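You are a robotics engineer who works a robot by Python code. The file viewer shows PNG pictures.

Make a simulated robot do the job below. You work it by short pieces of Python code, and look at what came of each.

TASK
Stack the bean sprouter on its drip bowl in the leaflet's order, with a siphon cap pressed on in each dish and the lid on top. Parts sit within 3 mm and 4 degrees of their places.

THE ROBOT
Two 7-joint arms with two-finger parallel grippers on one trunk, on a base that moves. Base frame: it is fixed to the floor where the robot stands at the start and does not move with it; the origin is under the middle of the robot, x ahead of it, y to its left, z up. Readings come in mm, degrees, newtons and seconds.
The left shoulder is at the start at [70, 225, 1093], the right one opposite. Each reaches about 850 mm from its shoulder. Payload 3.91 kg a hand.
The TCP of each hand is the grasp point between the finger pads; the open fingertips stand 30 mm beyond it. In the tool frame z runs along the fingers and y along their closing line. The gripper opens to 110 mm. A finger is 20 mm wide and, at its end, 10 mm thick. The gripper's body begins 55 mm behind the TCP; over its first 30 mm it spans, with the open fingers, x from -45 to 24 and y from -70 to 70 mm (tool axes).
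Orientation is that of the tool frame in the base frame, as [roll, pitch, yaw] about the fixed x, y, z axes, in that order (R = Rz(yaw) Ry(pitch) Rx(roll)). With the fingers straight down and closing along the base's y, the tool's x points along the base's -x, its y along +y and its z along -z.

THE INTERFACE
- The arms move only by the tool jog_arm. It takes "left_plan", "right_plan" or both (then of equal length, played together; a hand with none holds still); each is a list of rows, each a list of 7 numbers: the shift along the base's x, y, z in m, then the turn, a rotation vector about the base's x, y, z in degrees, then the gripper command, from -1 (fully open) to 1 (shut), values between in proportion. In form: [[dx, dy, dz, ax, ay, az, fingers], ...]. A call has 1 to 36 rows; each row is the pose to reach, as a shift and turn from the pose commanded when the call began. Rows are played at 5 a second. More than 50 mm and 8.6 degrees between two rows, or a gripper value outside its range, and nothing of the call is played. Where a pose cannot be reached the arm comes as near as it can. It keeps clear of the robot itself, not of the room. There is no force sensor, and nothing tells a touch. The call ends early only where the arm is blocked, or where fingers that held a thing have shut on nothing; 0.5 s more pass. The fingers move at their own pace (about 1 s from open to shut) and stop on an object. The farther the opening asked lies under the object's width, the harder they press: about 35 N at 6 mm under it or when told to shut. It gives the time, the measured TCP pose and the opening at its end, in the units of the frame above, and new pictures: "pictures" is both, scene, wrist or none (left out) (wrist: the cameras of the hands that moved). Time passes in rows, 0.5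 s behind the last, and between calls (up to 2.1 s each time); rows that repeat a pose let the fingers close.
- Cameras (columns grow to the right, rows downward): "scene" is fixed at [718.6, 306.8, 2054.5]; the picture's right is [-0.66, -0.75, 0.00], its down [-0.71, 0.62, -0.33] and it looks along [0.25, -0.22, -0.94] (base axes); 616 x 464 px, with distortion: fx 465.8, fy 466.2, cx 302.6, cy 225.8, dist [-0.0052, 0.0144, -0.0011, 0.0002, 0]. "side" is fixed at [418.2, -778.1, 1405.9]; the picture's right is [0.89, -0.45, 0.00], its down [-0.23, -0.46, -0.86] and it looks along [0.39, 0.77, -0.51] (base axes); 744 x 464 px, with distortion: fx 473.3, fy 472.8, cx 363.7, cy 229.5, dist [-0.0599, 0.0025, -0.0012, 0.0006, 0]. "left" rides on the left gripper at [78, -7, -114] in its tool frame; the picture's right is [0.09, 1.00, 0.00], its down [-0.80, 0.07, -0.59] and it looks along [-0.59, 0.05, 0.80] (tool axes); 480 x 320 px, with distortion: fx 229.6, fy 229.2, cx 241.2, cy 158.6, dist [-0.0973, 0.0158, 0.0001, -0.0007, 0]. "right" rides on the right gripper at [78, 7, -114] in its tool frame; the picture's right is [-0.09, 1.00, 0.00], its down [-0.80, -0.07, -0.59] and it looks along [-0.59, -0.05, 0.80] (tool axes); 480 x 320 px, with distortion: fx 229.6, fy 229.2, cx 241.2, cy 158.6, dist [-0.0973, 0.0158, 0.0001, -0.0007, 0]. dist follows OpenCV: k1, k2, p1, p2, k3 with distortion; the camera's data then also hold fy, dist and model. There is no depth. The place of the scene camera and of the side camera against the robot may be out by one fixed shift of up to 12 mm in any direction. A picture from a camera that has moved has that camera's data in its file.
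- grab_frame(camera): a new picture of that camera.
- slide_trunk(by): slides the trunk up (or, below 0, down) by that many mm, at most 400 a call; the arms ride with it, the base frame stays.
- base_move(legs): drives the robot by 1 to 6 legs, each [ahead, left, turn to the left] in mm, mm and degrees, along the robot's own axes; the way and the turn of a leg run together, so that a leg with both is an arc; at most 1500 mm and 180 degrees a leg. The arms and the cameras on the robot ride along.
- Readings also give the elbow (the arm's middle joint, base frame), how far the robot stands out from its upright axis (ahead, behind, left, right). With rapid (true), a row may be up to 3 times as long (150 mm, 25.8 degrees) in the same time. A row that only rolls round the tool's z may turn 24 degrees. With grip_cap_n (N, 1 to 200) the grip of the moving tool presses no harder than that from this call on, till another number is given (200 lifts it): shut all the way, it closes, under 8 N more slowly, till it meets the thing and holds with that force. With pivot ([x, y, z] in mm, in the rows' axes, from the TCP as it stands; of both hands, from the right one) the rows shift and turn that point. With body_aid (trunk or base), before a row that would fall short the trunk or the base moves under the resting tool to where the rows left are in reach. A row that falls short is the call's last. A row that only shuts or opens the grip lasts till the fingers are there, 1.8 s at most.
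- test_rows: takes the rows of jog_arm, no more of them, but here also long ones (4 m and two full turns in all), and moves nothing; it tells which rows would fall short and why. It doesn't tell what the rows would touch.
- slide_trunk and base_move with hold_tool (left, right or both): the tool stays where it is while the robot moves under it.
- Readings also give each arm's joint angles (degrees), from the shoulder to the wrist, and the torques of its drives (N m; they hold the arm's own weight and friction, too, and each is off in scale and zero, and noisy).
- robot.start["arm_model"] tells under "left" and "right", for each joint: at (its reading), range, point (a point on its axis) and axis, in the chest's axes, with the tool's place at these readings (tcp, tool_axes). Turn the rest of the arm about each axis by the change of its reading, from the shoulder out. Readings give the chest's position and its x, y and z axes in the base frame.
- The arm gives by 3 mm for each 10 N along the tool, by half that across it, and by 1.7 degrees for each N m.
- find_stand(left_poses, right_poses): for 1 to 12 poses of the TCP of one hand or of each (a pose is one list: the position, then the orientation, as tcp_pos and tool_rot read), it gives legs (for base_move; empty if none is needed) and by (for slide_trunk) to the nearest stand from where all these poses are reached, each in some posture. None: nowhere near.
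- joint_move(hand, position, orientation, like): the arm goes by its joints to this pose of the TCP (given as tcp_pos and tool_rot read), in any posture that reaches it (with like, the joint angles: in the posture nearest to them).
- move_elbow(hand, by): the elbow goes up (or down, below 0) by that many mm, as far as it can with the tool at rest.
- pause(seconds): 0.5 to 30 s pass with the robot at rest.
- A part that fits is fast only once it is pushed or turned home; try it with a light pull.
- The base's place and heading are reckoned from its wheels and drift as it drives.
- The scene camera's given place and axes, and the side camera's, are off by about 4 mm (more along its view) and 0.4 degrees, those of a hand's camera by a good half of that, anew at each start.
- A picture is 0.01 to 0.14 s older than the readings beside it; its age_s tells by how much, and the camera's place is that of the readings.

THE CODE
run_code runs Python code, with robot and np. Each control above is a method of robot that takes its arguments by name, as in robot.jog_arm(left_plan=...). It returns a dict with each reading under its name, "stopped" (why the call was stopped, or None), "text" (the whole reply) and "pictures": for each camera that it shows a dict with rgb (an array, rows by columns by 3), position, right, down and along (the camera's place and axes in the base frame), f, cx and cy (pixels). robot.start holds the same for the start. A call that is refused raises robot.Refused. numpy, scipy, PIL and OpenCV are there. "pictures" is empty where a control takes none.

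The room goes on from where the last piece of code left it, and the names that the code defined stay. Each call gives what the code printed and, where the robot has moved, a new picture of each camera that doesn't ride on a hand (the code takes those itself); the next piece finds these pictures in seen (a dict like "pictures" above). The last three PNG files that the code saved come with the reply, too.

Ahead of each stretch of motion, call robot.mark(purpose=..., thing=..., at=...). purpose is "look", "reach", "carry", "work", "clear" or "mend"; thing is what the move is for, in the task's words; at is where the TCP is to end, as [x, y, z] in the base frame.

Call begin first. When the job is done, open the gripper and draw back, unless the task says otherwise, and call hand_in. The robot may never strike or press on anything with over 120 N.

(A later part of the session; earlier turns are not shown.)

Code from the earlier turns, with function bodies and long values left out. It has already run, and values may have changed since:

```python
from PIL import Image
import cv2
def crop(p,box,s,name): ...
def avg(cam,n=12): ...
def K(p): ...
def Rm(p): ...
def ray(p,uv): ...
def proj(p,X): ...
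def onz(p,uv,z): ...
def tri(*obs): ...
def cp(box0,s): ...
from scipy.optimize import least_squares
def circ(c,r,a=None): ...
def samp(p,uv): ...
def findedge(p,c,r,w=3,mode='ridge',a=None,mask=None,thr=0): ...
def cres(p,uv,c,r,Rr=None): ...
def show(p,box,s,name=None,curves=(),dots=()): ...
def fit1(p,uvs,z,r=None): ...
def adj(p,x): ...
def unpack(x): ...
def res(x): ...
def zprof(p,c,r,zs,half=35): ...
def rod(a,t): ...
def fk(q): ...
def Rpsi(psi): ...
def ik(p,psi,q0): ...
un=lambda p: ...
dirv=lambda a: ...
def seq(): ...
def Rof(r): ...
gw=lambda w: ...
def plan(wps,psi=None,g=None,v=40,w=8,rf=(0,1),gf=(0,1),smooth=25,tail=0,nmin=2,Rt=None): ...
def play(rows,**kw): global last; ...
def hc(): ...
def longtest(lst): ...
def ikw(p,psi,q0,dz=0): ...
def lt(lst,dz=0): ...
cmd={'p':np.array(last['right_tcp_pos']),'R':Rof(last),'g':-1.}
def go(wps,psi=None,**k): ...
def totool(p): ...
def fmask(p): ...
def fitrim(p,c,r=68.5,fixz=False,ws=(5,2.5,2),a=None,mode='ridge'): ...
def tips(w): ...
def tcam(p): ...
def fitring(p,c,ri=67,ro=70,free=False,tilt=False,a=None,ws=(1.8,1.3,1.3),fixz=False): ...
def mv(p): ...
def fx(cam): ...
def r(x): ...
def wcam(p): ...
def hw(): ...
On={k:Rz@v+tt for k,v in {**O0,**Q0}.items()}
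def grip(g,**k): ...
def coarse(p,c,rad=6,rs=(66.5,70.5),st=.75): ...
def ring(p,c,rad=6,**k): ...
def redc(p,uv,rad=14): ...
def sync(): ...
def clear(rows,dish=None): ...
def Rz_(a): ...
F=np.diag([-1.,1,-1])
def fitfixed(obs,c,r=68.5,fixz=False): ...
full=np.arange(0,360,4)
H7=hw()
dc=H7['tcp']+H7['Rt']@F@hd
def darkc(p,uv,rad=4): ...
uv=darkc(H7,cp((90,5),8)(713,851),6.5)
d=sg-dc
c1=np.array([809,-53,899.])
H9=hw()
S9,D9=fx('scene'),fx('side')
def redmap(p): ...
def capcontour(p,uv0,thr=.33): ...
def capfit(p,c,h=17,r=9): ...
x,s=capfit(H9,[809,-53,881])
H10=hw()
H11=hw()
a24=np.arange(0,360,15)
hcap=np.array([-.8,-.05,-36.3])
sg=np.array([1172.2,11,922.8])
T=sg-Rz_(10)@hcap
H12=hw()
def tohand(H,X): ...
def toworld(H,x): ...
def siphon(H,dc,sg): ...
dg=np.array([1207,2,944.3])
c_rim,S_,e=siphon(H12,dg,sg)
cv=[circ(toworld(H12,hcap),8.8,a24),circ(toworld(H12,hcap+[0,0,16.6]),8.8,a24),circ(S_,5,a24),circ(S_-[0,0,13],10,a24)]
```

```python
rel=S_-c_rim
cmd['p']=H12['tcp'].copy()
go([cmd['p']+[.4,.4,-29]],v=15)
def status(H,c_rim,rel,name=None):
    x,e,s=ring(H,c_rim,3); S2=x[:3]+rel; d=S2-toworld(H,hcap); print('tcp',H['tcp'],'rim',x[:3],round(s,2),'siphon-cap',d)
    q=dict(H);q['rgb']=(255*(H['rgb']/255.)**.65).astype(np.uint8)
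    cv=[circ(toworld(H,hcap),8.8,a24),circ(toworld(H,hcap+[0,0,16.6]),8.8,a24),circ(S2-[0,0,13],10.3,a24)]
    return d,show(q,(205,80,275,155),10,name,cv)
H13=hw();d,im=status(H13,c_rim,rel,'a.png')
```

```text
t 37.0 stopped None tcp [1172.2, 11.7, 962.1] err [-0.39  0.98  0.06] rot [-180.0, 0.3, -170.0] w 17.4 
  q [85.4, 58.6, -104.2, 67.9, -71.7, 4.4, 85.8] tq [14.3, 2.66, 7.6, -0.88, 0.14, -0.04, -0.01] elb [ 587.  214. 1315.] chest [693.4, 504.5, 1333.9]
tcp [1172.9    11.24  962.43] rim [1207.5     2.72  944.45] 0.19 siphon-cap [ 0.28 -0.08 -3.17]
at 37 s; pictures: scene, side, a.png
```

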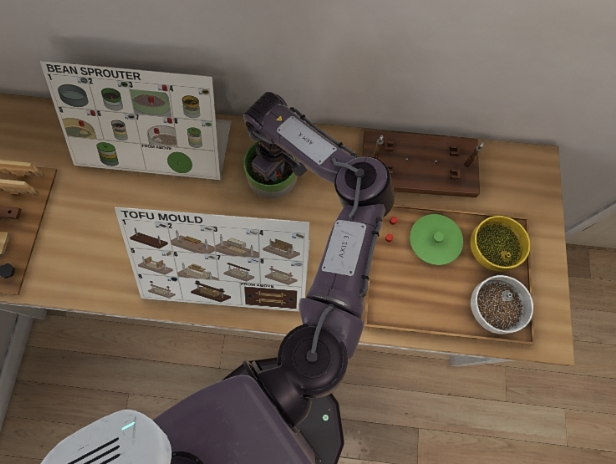

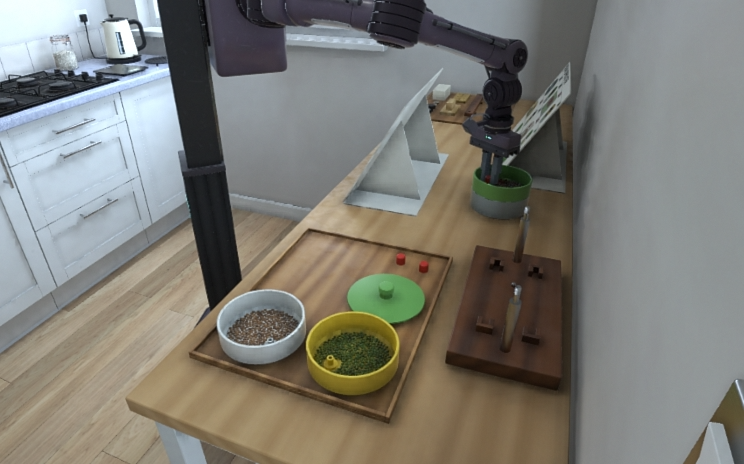

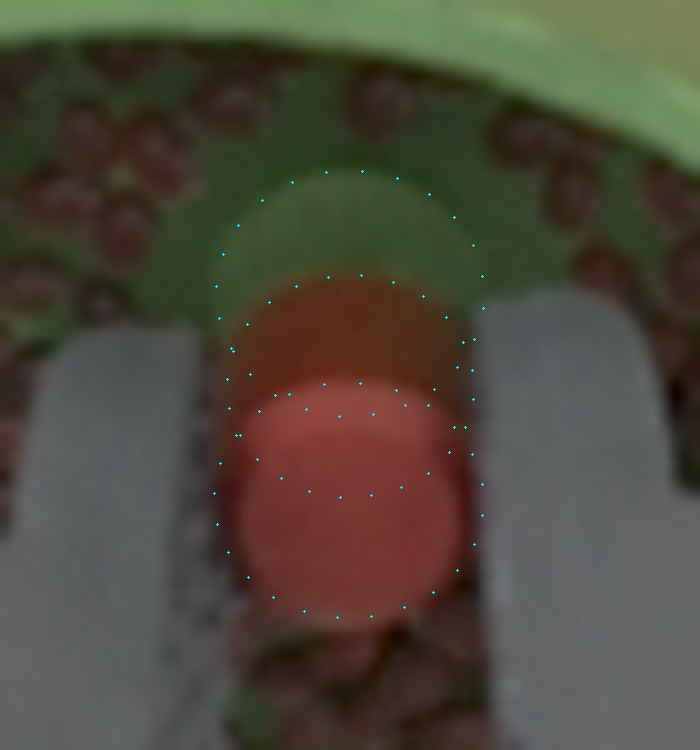

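```python
cmd['p']=H13['tcp'].copy()
robot.mark(purpose='work',thing='siphon cap',at=(cmd['p']+[0,0,-16.2]).tolist())
go([cmd['p']+[.1,-.2,-21]],v=5)
H14=hw();d,im=status(H14,c_rim,rel,'a.png')
```

```text
t 38.8 stopped None tcp [1171.4, 11.4, 946.8] err [-1.6   0.36  5.37] rot [-180.0, 0.3, -170.1] w 17.4 
  q [83.1, 57.4, -104.3, 66.0, -69.6, 4.5, 85.5] tq [10.59, 0.97, 5.49, -0.76, 0.65, 0.25, -0.07] elb [ 596.  214. 1310.] chest [691.3, 505.8, 1334.3]
tcp [1171.76   11.9   946.93] rim [1205.78    3.28  945.37] 0.2 siphon-cap [-0.3  -0.16 13.24]
at 39 s; pictures: scene, side, a.png
```

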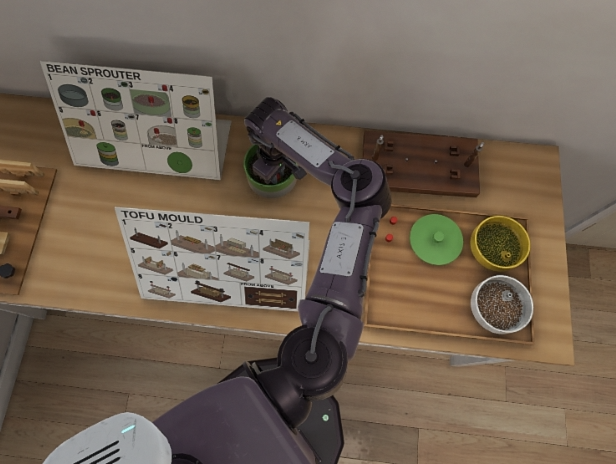

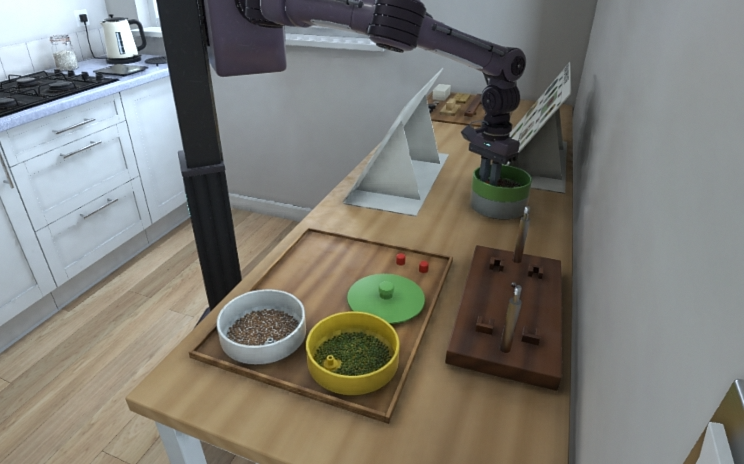

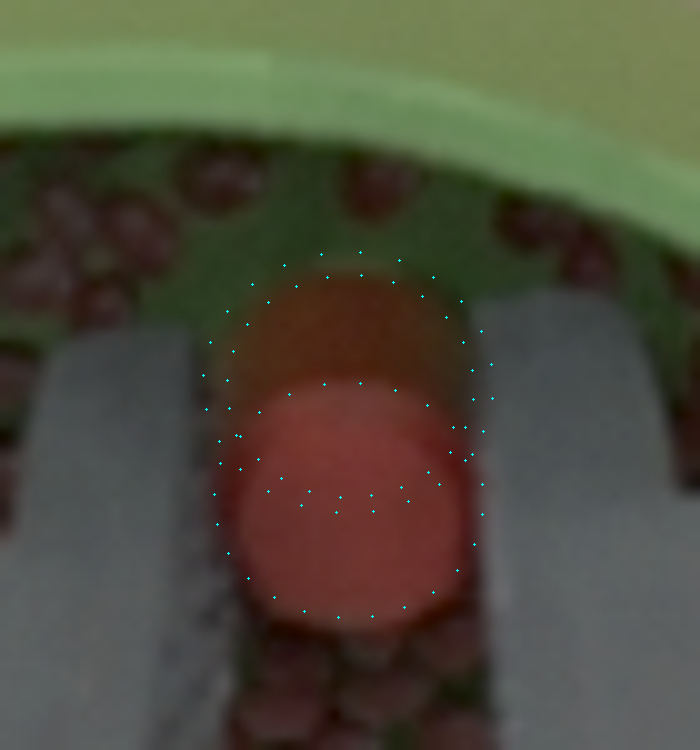

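```python
go([cmd['p']+[0,0,-4]],v=3)
H15=hw();d,im=status(H15,c_rim,rel,'a.png')
```

```text
t 39.3 stopped None tcp [1171.3, 11.5, 946.8] err [-1.7   0.46  9.37] rot [-179.8, 0.4, -170.2] w 17.4 
  q [82.9, 57.2, -104.2, 65.7, -69.5, 4.5, 85.5] tq [6.92, 0.03, 4.17, 0.04, 0.94, 0.41, -0.08] elb [ 597.  216. 1309.] chest [690.1, 505.9, 1335.1]
tcp [1171.57   11.21  947.03] rim [1205.68    2.44  945.36] 0.18 siphon-cap [-0.3  -0.23 13.13]
at 39 s; pictures: scene, side, a.png
```

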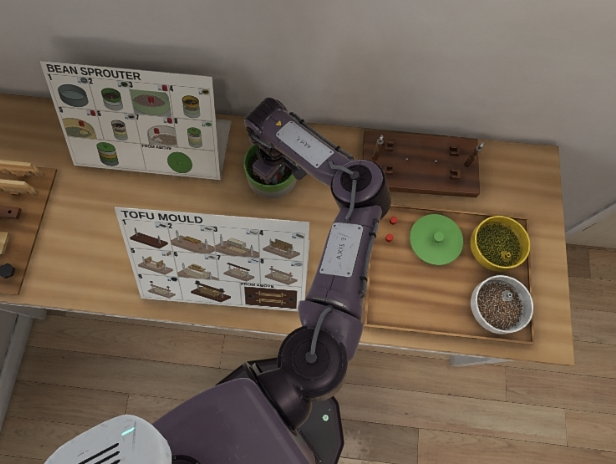

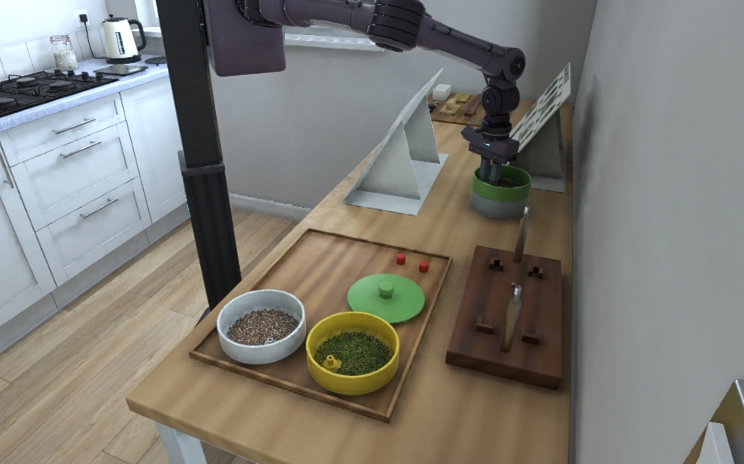

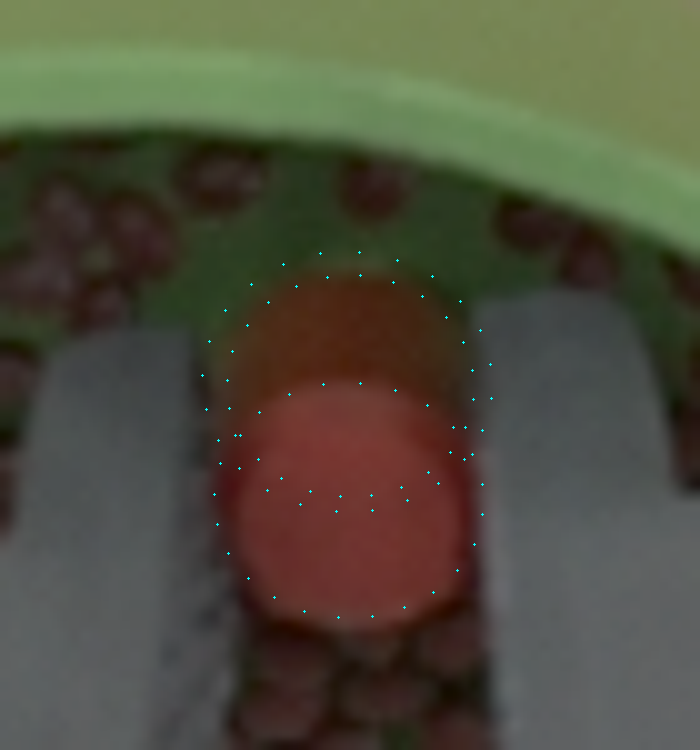

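```python
go([cmd['p']+[0,0,12]],v=5)
H16=hw();d,im=status(H16,c_rim+[0,0,2],rel)
Image.fromarray(np.vstack([show(H,(100,30,380,150),5) for H in(H15,H16)])).save('a.png')
```

```text
t 40.5 stopped None tcp [1172.1, 13.0, 950.8] err [-0.9   1.96  1.37] rot [-180.0, 0.3, -169.9] w 17.4 
  q [83.6, 57.8, -103.8, 66.7, -70.4, 4.3, 85.6] tq [14.63, 1.91, 7.57, -1.43, 0.17, 0.09, -0.06] elb [ 592.  210. 1312.] chest [693.0, 504.8, 1333.3]
tcp [1173.23   13.27  951.25] rim [1207.46    4.77  949.48] 0.2 siphon-cap [-0.09 -0.05 13.03]
at 41 s; pictures: scene, side, a.png
```

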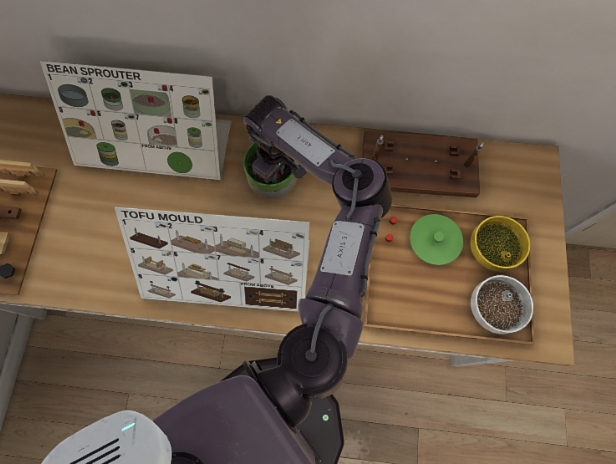

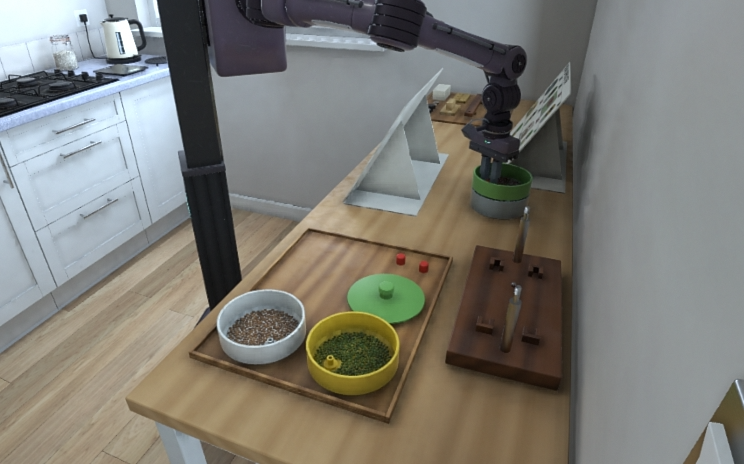

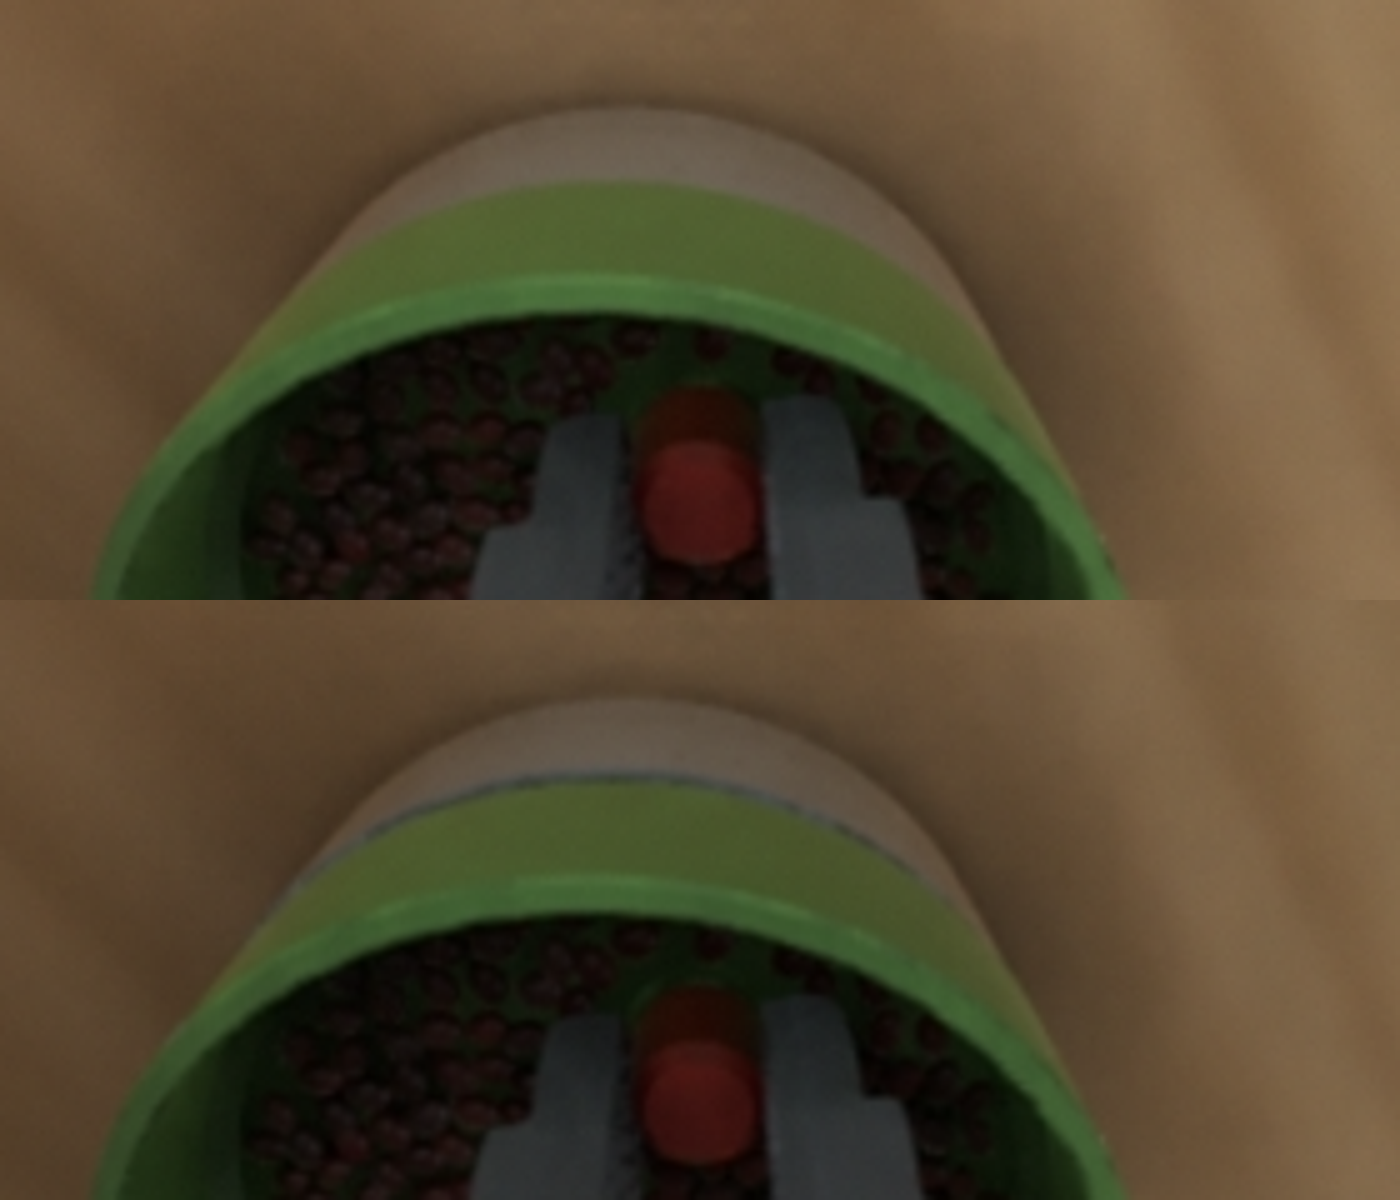

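```python
cmd['p']=H16['tcp'].copy()
go([cmd['p']+[-.4,-1,-6.5]],v=4)
H17=hw();d,im=status(H17,c_rim,rel)
robot.mark(purpose='clear',thing='siphon cap',at=(cmd['p']+[0,0,50]).tolist())
grip(gw(27))
H18=hw();print(capfit(H18,S_+[0,0,4]))
cy=On['y'];Y=cy+68*dirv(48)+[0,0,3.5]
robot.mark(purpose='reach',thing='yellow dish',at=Y.tolist())
go([cmd['p']+[0,0,55],[1020,-70,995],[820,-195,975],Y+[0,0,48]],-42,rf=(.15,.9),smooth=18,v=38)
H19=hw();print(H19['tcp'])
x,e,s=ring(H19,cy,5);print(x,s,cy)
show(H19,(0,0,480,200),3,'a.png',[],[e])
S9,D9=fx('scene'),fx('side');print('dish fixed',fitfixed([(S9,full),(D9,full)],dc))
Image.fromarray(np.hstack([show(S9,(235,130,305,200),10),show(D9,(465,155,535,225),10)])).save('b.png')
```

```text
t 41.2 stopped None tcp [1171.2, 12.3, 945.3] err [-1.63  0.03  0.55] rot [-179.9, 0.3, -170.0] w 17.4 
  q [82.9, 57.8, -103.8, 66.5, -69.6, 4.2, 85.5] tq [12.73, 2.48, 6.73, -1.21, -0.04, 0.08, -0.05] elb [ 593.  209. 1309.] chest [692.8, 505.0, 1333.5]
tcp [1171.82   12.19  946.09] rim [1205.97    3.68  944.4 ] 0.2 siphon-cap [-0.25 -0.04 13.12]
t 42.3 stopped None tcp [1171.9, 9.8, 944.5] err [-0.93 -2.47 -0.25] rot [-180.0, 0.4, -170.0] w 27.1 
  q [82.7, 57.6, -103.8, 66.1, -69.5, 4.3, 85.3] tq [13.79, 2.72, 7.24, -1.26, 0.13, 0.07, -0.06] elb [ 595.  214. 1307.] chest [693.0, 504.9, 1333.4]
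(array([1174.29,   10.95,    8.93,   21.14]), np.float64(0.8573846788967225))
t 46.6 stopped None tcp [694.4, -255.4, 958.5] err [-2.05 -0.07 -0.02] rot [179.9, 0.3, 138.0] w 27.1 
  q [84.4, 113.8, -115.6, 58.6, -63.7, 17.6, 76.0] tq [-3.36, 3.62, 6.29, -2.83, 0.04, -0.04, 0.02] elb [ 375.   36. 1335.] chest [690.7, 503.8, 1333.0]
[ 695.27 -255.67  958.61]
[ 652.14 -304.55  906.91   66.47   70.53    0.      0.  ] 0.10233962430949647 [ 650.95 -305.86  907.02]
dish fixed [1206.19    1.32  944.37]
at 47 s; pictures: scene, side, a.png, b.png
```

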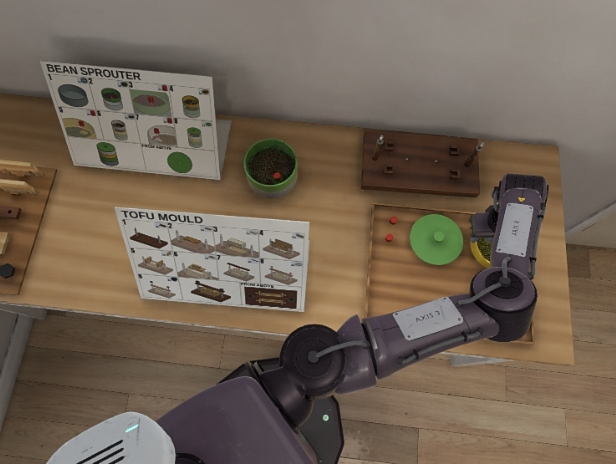

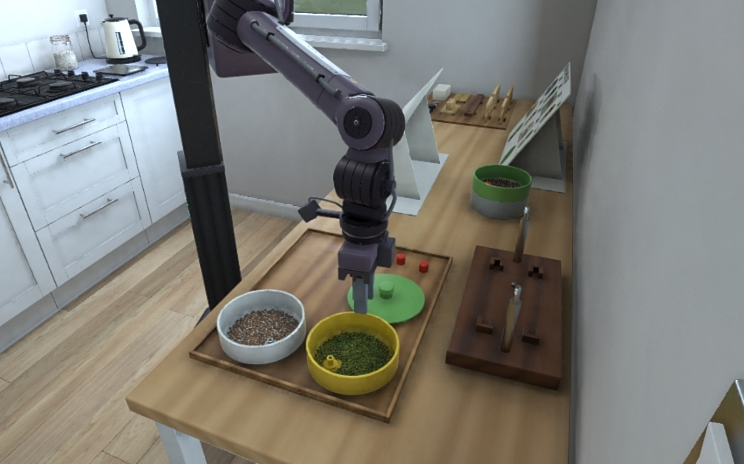

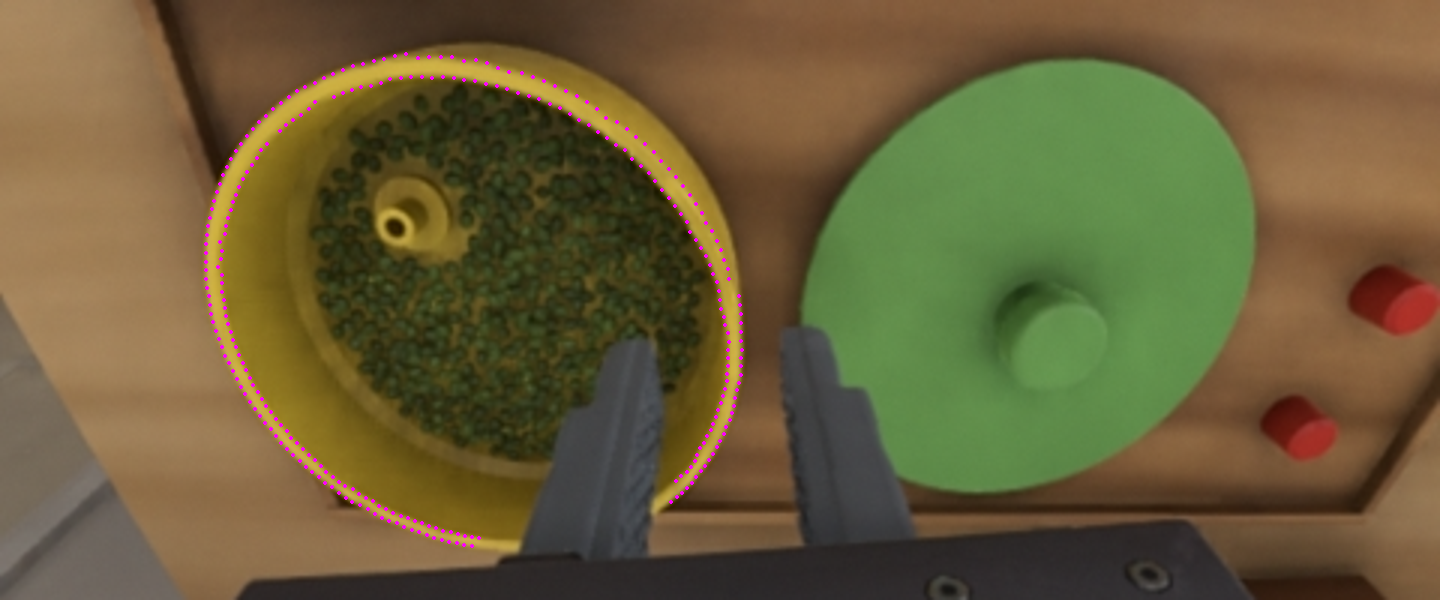

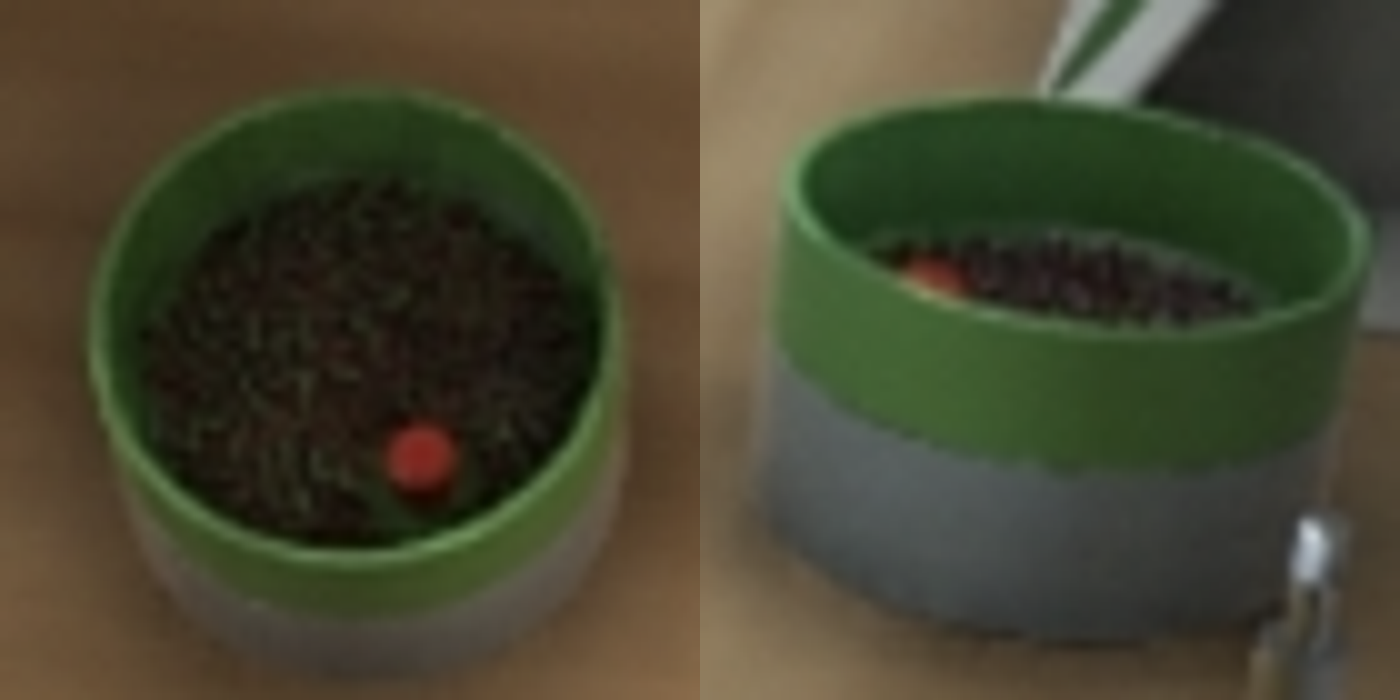

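```python
cy=x[:3];Y=cy+68*dirv(48)+[0,0,2.5]
print('caps',capfit(H19,On['cap2']),capfit(H19,On['cap3']))
cmd['p']=H19['tcp'].copy()
go([Y],v=22)
grip(1)
H20=hw();x,e,s=ring(tcam(H20),[0,-68,-3.5],9,tilt=True);print(H20['tcp'],x,s);x2=ring(tcam(H20),x[:3],2)[0];print(x2)
hd=(x[:3]+x2[:3])/2
def sang(H,hd,a0):
    t=tcam(H);uv=darkc(t,proj(t,hd+36*dirv(a0)-[0,0,21.5]),6.5);d=onz(t,uv,hd[2]-21.5)-hd;print('siphon r',np.hypot(*d[:2]));return np.degrees(np.arctan2(d[1],d[0]))%360,uv
ah,uv=sang(H20,hd,172+42+np.degrees(hd[0]/68));print(ah)
show(tcam(H20),(0,0,320,200),4.5,'a.png',[],[e,uv])
psi=286.6-ah; print(psi)
c_st=np.array([1206.8,2.3,944.4])
GP=c_st+[0,0,36.5]-Rz_(psi)@hd
cmd['p']=H20['tcp'].copy()
wy=[cmd['p']+[0,0,62],[830,-135,985],[1000,-45,1003],GP+[0,0,20]]
rows=plan(wy,psi,rf=(0.14,.93),smooth=25,v=32,w=7);print(len(rows),robot.test_rows(right_plan=rows)['text']);print(clear(rows,hd))
```

```text
caps (array([ 856.11, -105.1 ,    8.45,   16.55]), np.float64(0.11990420205125288)) (array([ 882.83, -148.62,    8.39,   16.09]), np.float64(0.13857254052112794))
t 47.7 stopped None tcp [696.2, -255.6, 909.2] err [-1.44 -1.59 -0.21] rot [179.9, 0.3, 138.0] w 27.1 
  q [94.1, 110.2, -132.1, 54.7, -56.0, 19.8, 78.8] tq [-2.5, -0.35, 5.13, -3.26, 0.15, 0.07, 0.02] elb [ 381.   50. 1312.] chest [690.6, 503.7, 1333.1]
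t 48.5 stopped None tcp [696.9, -255.3, 909.0] err [-0.74 -1.29 -0.41] rot [179.9, 0.2, 138.0] w 2.2 
  q [94.3, 109.9, -132.5, 54.3, -56.0, 20.1, 78.8] tq [-3.14, 0.03, 5.36, -3.15, 0.02, 0.01, 0.0] elb [ 386.   52. 1313.] chest [690.5, 503.7, 1333.1]
[ 696.91 -254.69  909.14] [ -0.01 -67.59  -1.8   66.45  70.55  -0.16   0.2 ] 0.10226798257891508
[ -0.04 -67.53  -1.51  66.44  70.56   0.     0.  ]
siphon r 36.331775354976955
214.46727657420388
72.13272342579614
24 every row is in reach
[[ 262  283  915  350  317  417  494]
 [ 262  283  931  350  317  417  494]
 [ 263  283  958  349  316  416  493]
 [ 278  283  972  335  304  401  478]
 [ 304  283  974  311  278  374  450]
 [ 332  283  977  280  249  346  420]
 [ 359  284  979  248  221  317  389]
 [ 386  284  981  217  193  288  357]
 [ 414  284  983  187  166  258  325]
 [ 441  285  985  159  139  229  291]
 [ 468  291  988  135  112  201  257]
 [ 494  298  990  112   86  176  223]
 [ 521  305  993   91   64  151  188]
 [ 547  311  995   72   50  129  153]
 [ 573  318  998   56   45  111  118]
 [ 600  325 1000   45   51   97   82]
 [ 626  332 1002   41   65   88   47]
 [ 653  340 1003   43   86   88   12]
 [ 679  348 1003   46  111   93  -22]
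 [ 705  356 1003   51  139   99  -56]
 [ 731  364 1003   56  169  103  -90]
 [ 758  371 1003   64  194  110 -119]
 [ 773  376 1003   68  208  115 -135]
 [ 779  378 1003   70  212  117 -140]]
at 49 s; pictures: scene, side, a.png
```

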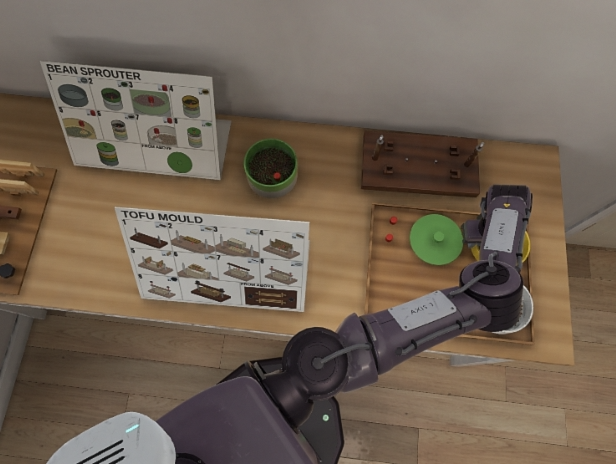

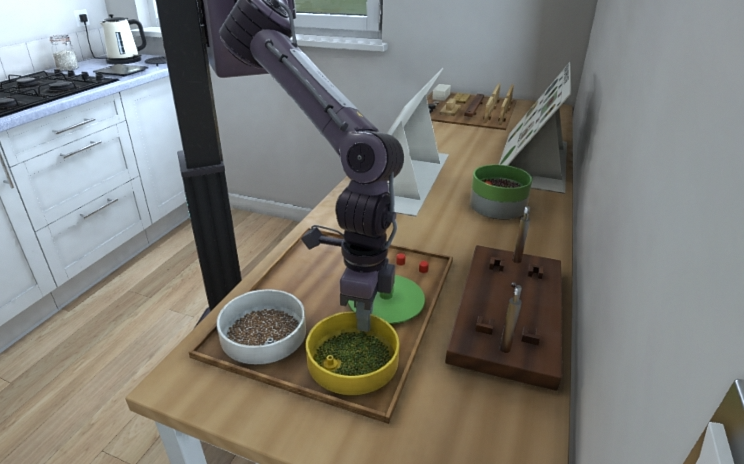

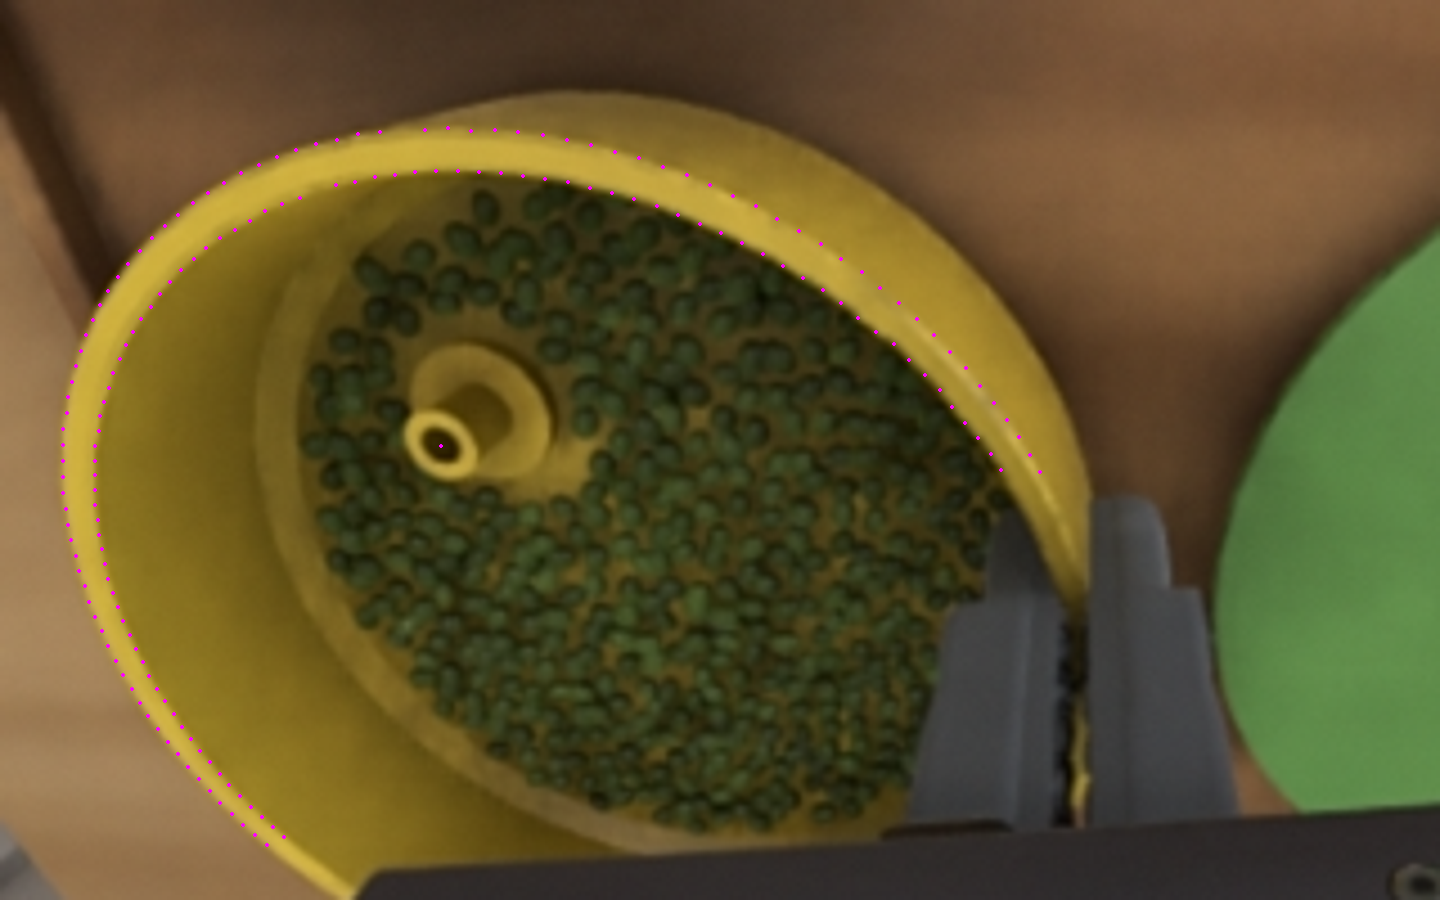

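```python
robot.mark(purpose='carry',thing='yellow dish',at=GP.tolist())
go(wy,psi,rf=(0.14,.93),smooth=25,v=32,w=7)
H21=hw();print(H21['tcp'],GP); x,e,s=ring(tcam(H21),hd,2,tilt=True);print(x,s)
dc=toworld(H21,hd); print(dc,c_st)
D6=fx('side');S6=fx('scene')
show(H21,(60,0,260,135),7,'a.png',[circ(c_st,70.5),circ(c_st,66.5)])
Image.fromarray(np.hstack([show(S6,(232,120,312,200),9,None,[circ(dc,68.5)]),show(D6,(465,135,545,215),9,None,[circ(dc,68.5)])])).save('b.png')
```

```text
t 53.8 stopped None tcp [1143.3, 22.8, 1001.6] err [ 0.8  -0.25 -0.95] rot [-179.8, 0.1, -108.1] w 2.2 
  q [88.8, 66.1, -100.9, 80.2, -77.7, 1.5, 27.9] tq [12.55, 1.83, 8.82, -0.54, 0.26, 0.01, -0.04] elb [ 552.  202. 1330.] chest [692.3, 504.1, 1333.4]
[1143.32   22.63 1001.82] [1142.5    23.05  982.55]
[ -0.08 -68.18  -2.97  66.43  70.57  -0.45   0.15] 0.11201218856332826
[1207.54    1.63 1000.37] [1206.8    2.3  944.4]
at 54 s; pictures: scene, side, a.png, b.png
```

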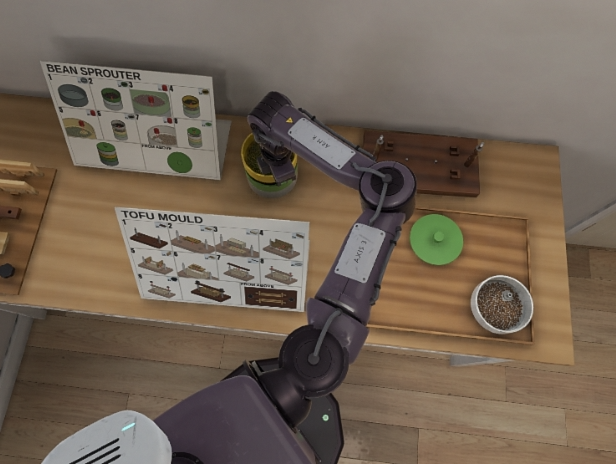

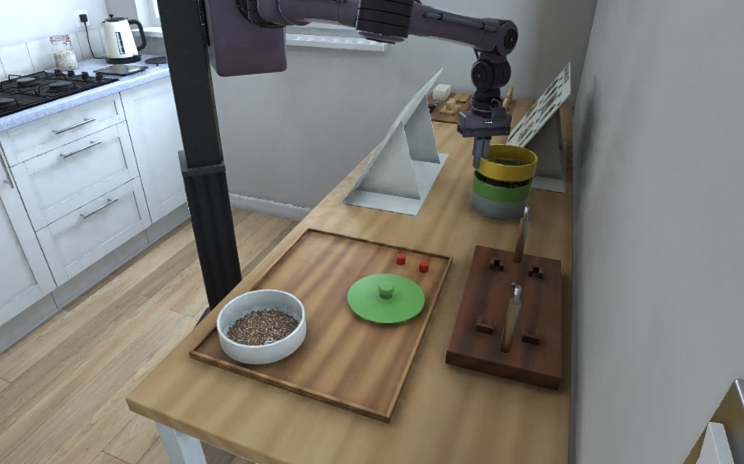

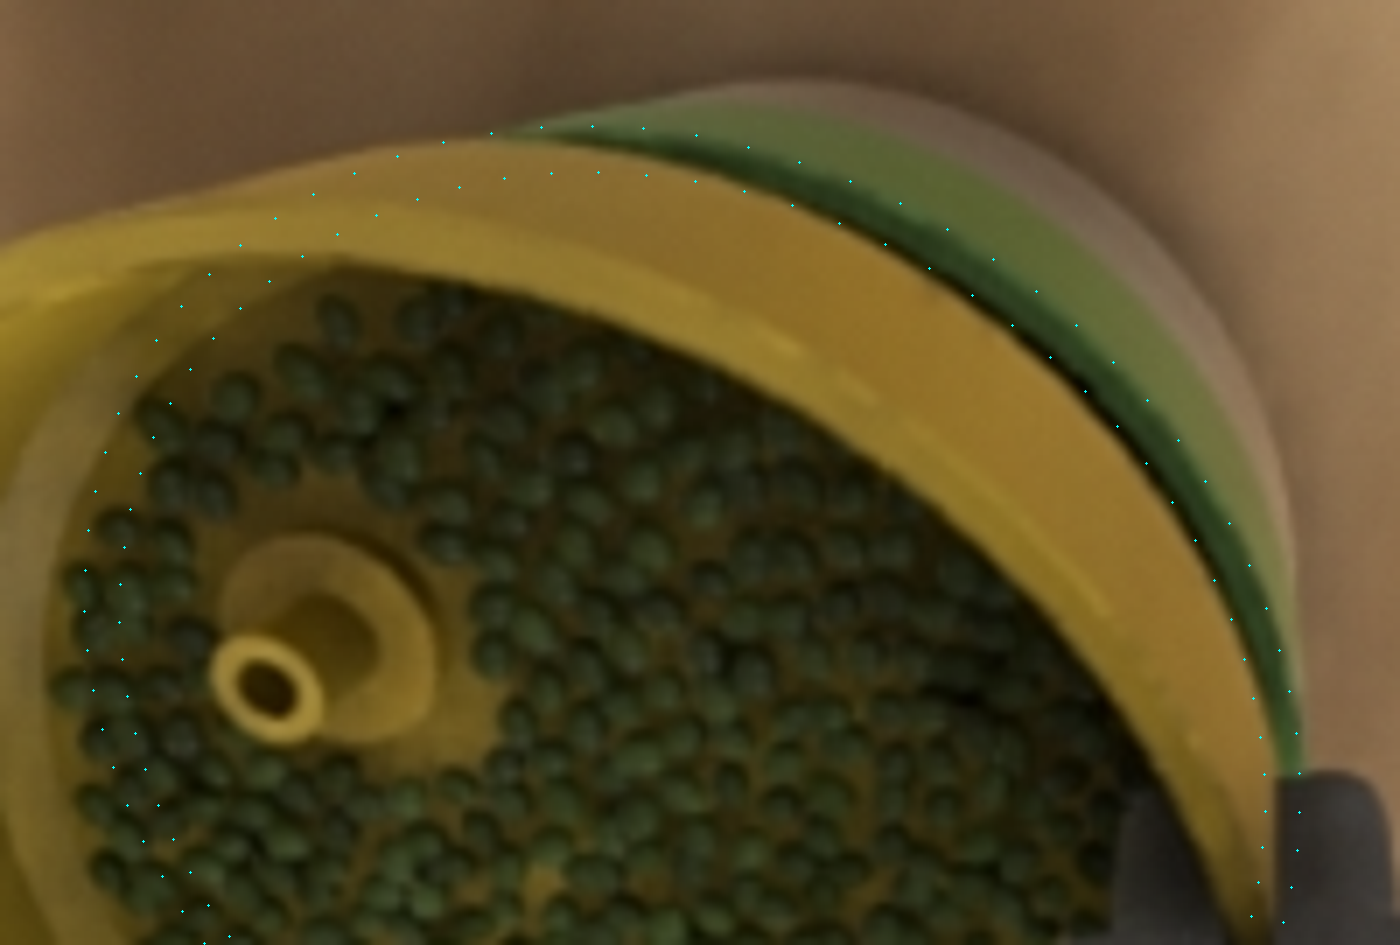

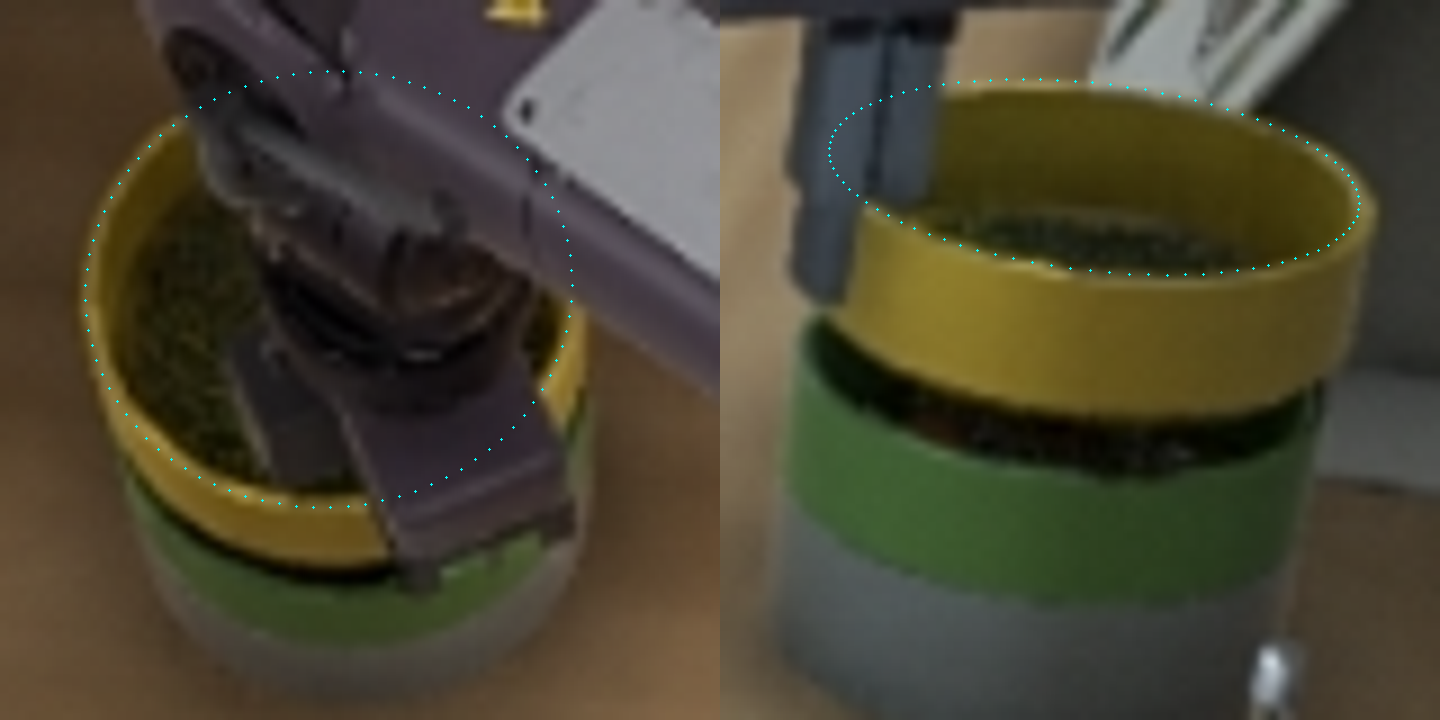

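```python
print('dish fixed',fitfixed([(S6,np.r_[0:140:3]),(D6,np.r_[180:420:4])],dc),'green fixed 1206.19 1.32 944.37')
x2=ring(tcam(H21),x[:3],2)[0];hd=(x[:3]+x2[:3])/2;dc=toworld(H21,hd);print(hd,dc)
aa=np.arange(175,265,1.)
e1=findedge(H21,c_st,70.3,2.2,'edge',aa);print('green rim',fit1(H21,e1,944.4,70.4))
e2=findedge(H21,c_st-[0,0,36.4],70.5,2,'edge',aa);print('green bottom',fit1(H21,e2,908,70.4))
e3=findedge(H21,dc-[0,0,36.4],70.5,2.5,'edge',aa);print('yellow bottom',fit1(H21,e3,dc[2]-36.4,70.4))
show(H21,(90,5,260,135),8,'a.png',[],[e1,e2,e3])
```

```text
dish fixed [1208.06   -0.01  998.74] green fixed 1206.19 1.32 944.37
[ -0.11 -67.94  -2.49] [1207.88    1.43  999.53]
green rim (array([1206.71,    2.97,  944.4 ]), 70.4)
green bottom (array([1206.57,    2.46,  908.  ]), 70.4)
yellow bottom (array([1207.9 ,    1.13,  963.13]), 70.4)
at 54 s; pictures: a.png
```

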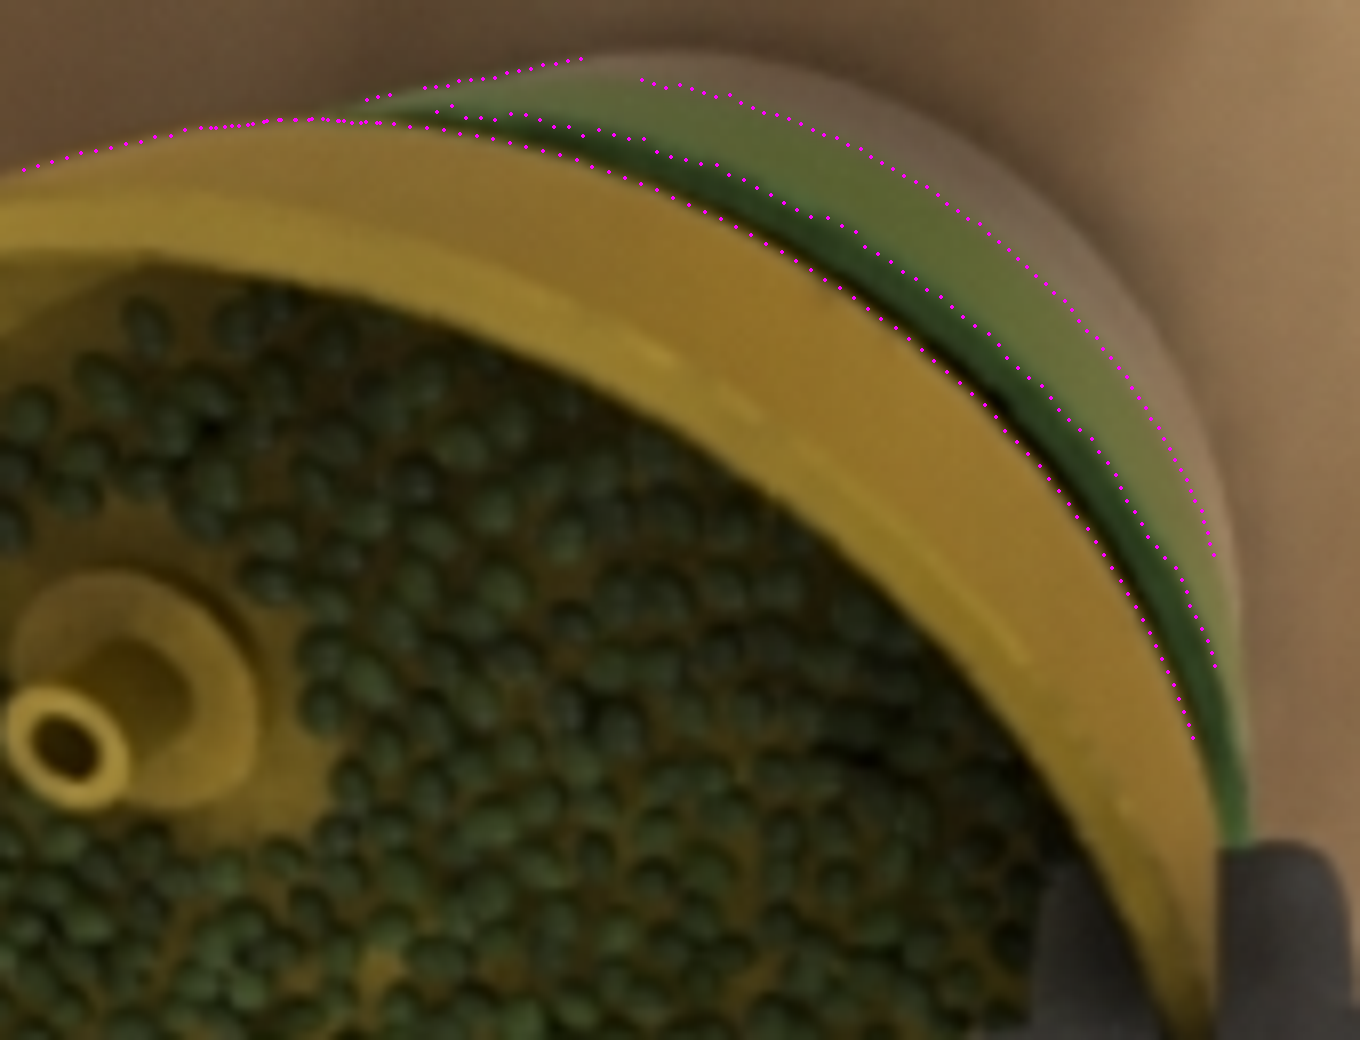

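```python
cmd['p']=H21['tcp'].copy()
go([cmd['p']+[-1.,1.1,-7],cmd['p']+[-1.,1.1,-19.7]],v=6,smooth=3)
H22=hw();print(H22['tcp']); x,e,s=ring(tcam(H22),hd,2,tilt=True);print(x,s)
dc=toworld(H22,hd); print(dc)
D7=fx('side');S7=fx('scene')
print('dish fixed',fitfixed([(S7,np.r_[0:140:3]),(D7,np.r_[180:420:4])],dc))
Image.fromarray(np.hstack([show(H22,(100,5,260,149),5),show(D7,(465,140,545,220),9)])).save('a.png')
```

```text
t 55.4 stopped None tcp [1142.9, 22.5, 983.5] err [ 0.58 -1.23  1.38] rot [-179.9, 0.2, -108.1] w 2.2 
  q [89.8, 65.2, -105.9, 79.7, -73.8, 2.8, 28.5] tq [12.04, 1.16, 7.77, -1.24, 0.18, -0.02, -0.04] elb [ 556.  205. 1326.] chest [692.7, 504.9, 1332.8]
[1143.31   23.49  983.96]
[ -0.08 -68.21  -2.97  66.43  70.57  -0.52   0.15] 0.10783765894704656
[1207.86    2.25  981.56]
dish fixed [1207.76    0.86  979.69]
at 55 s; pictures: scene, side, a.png
```

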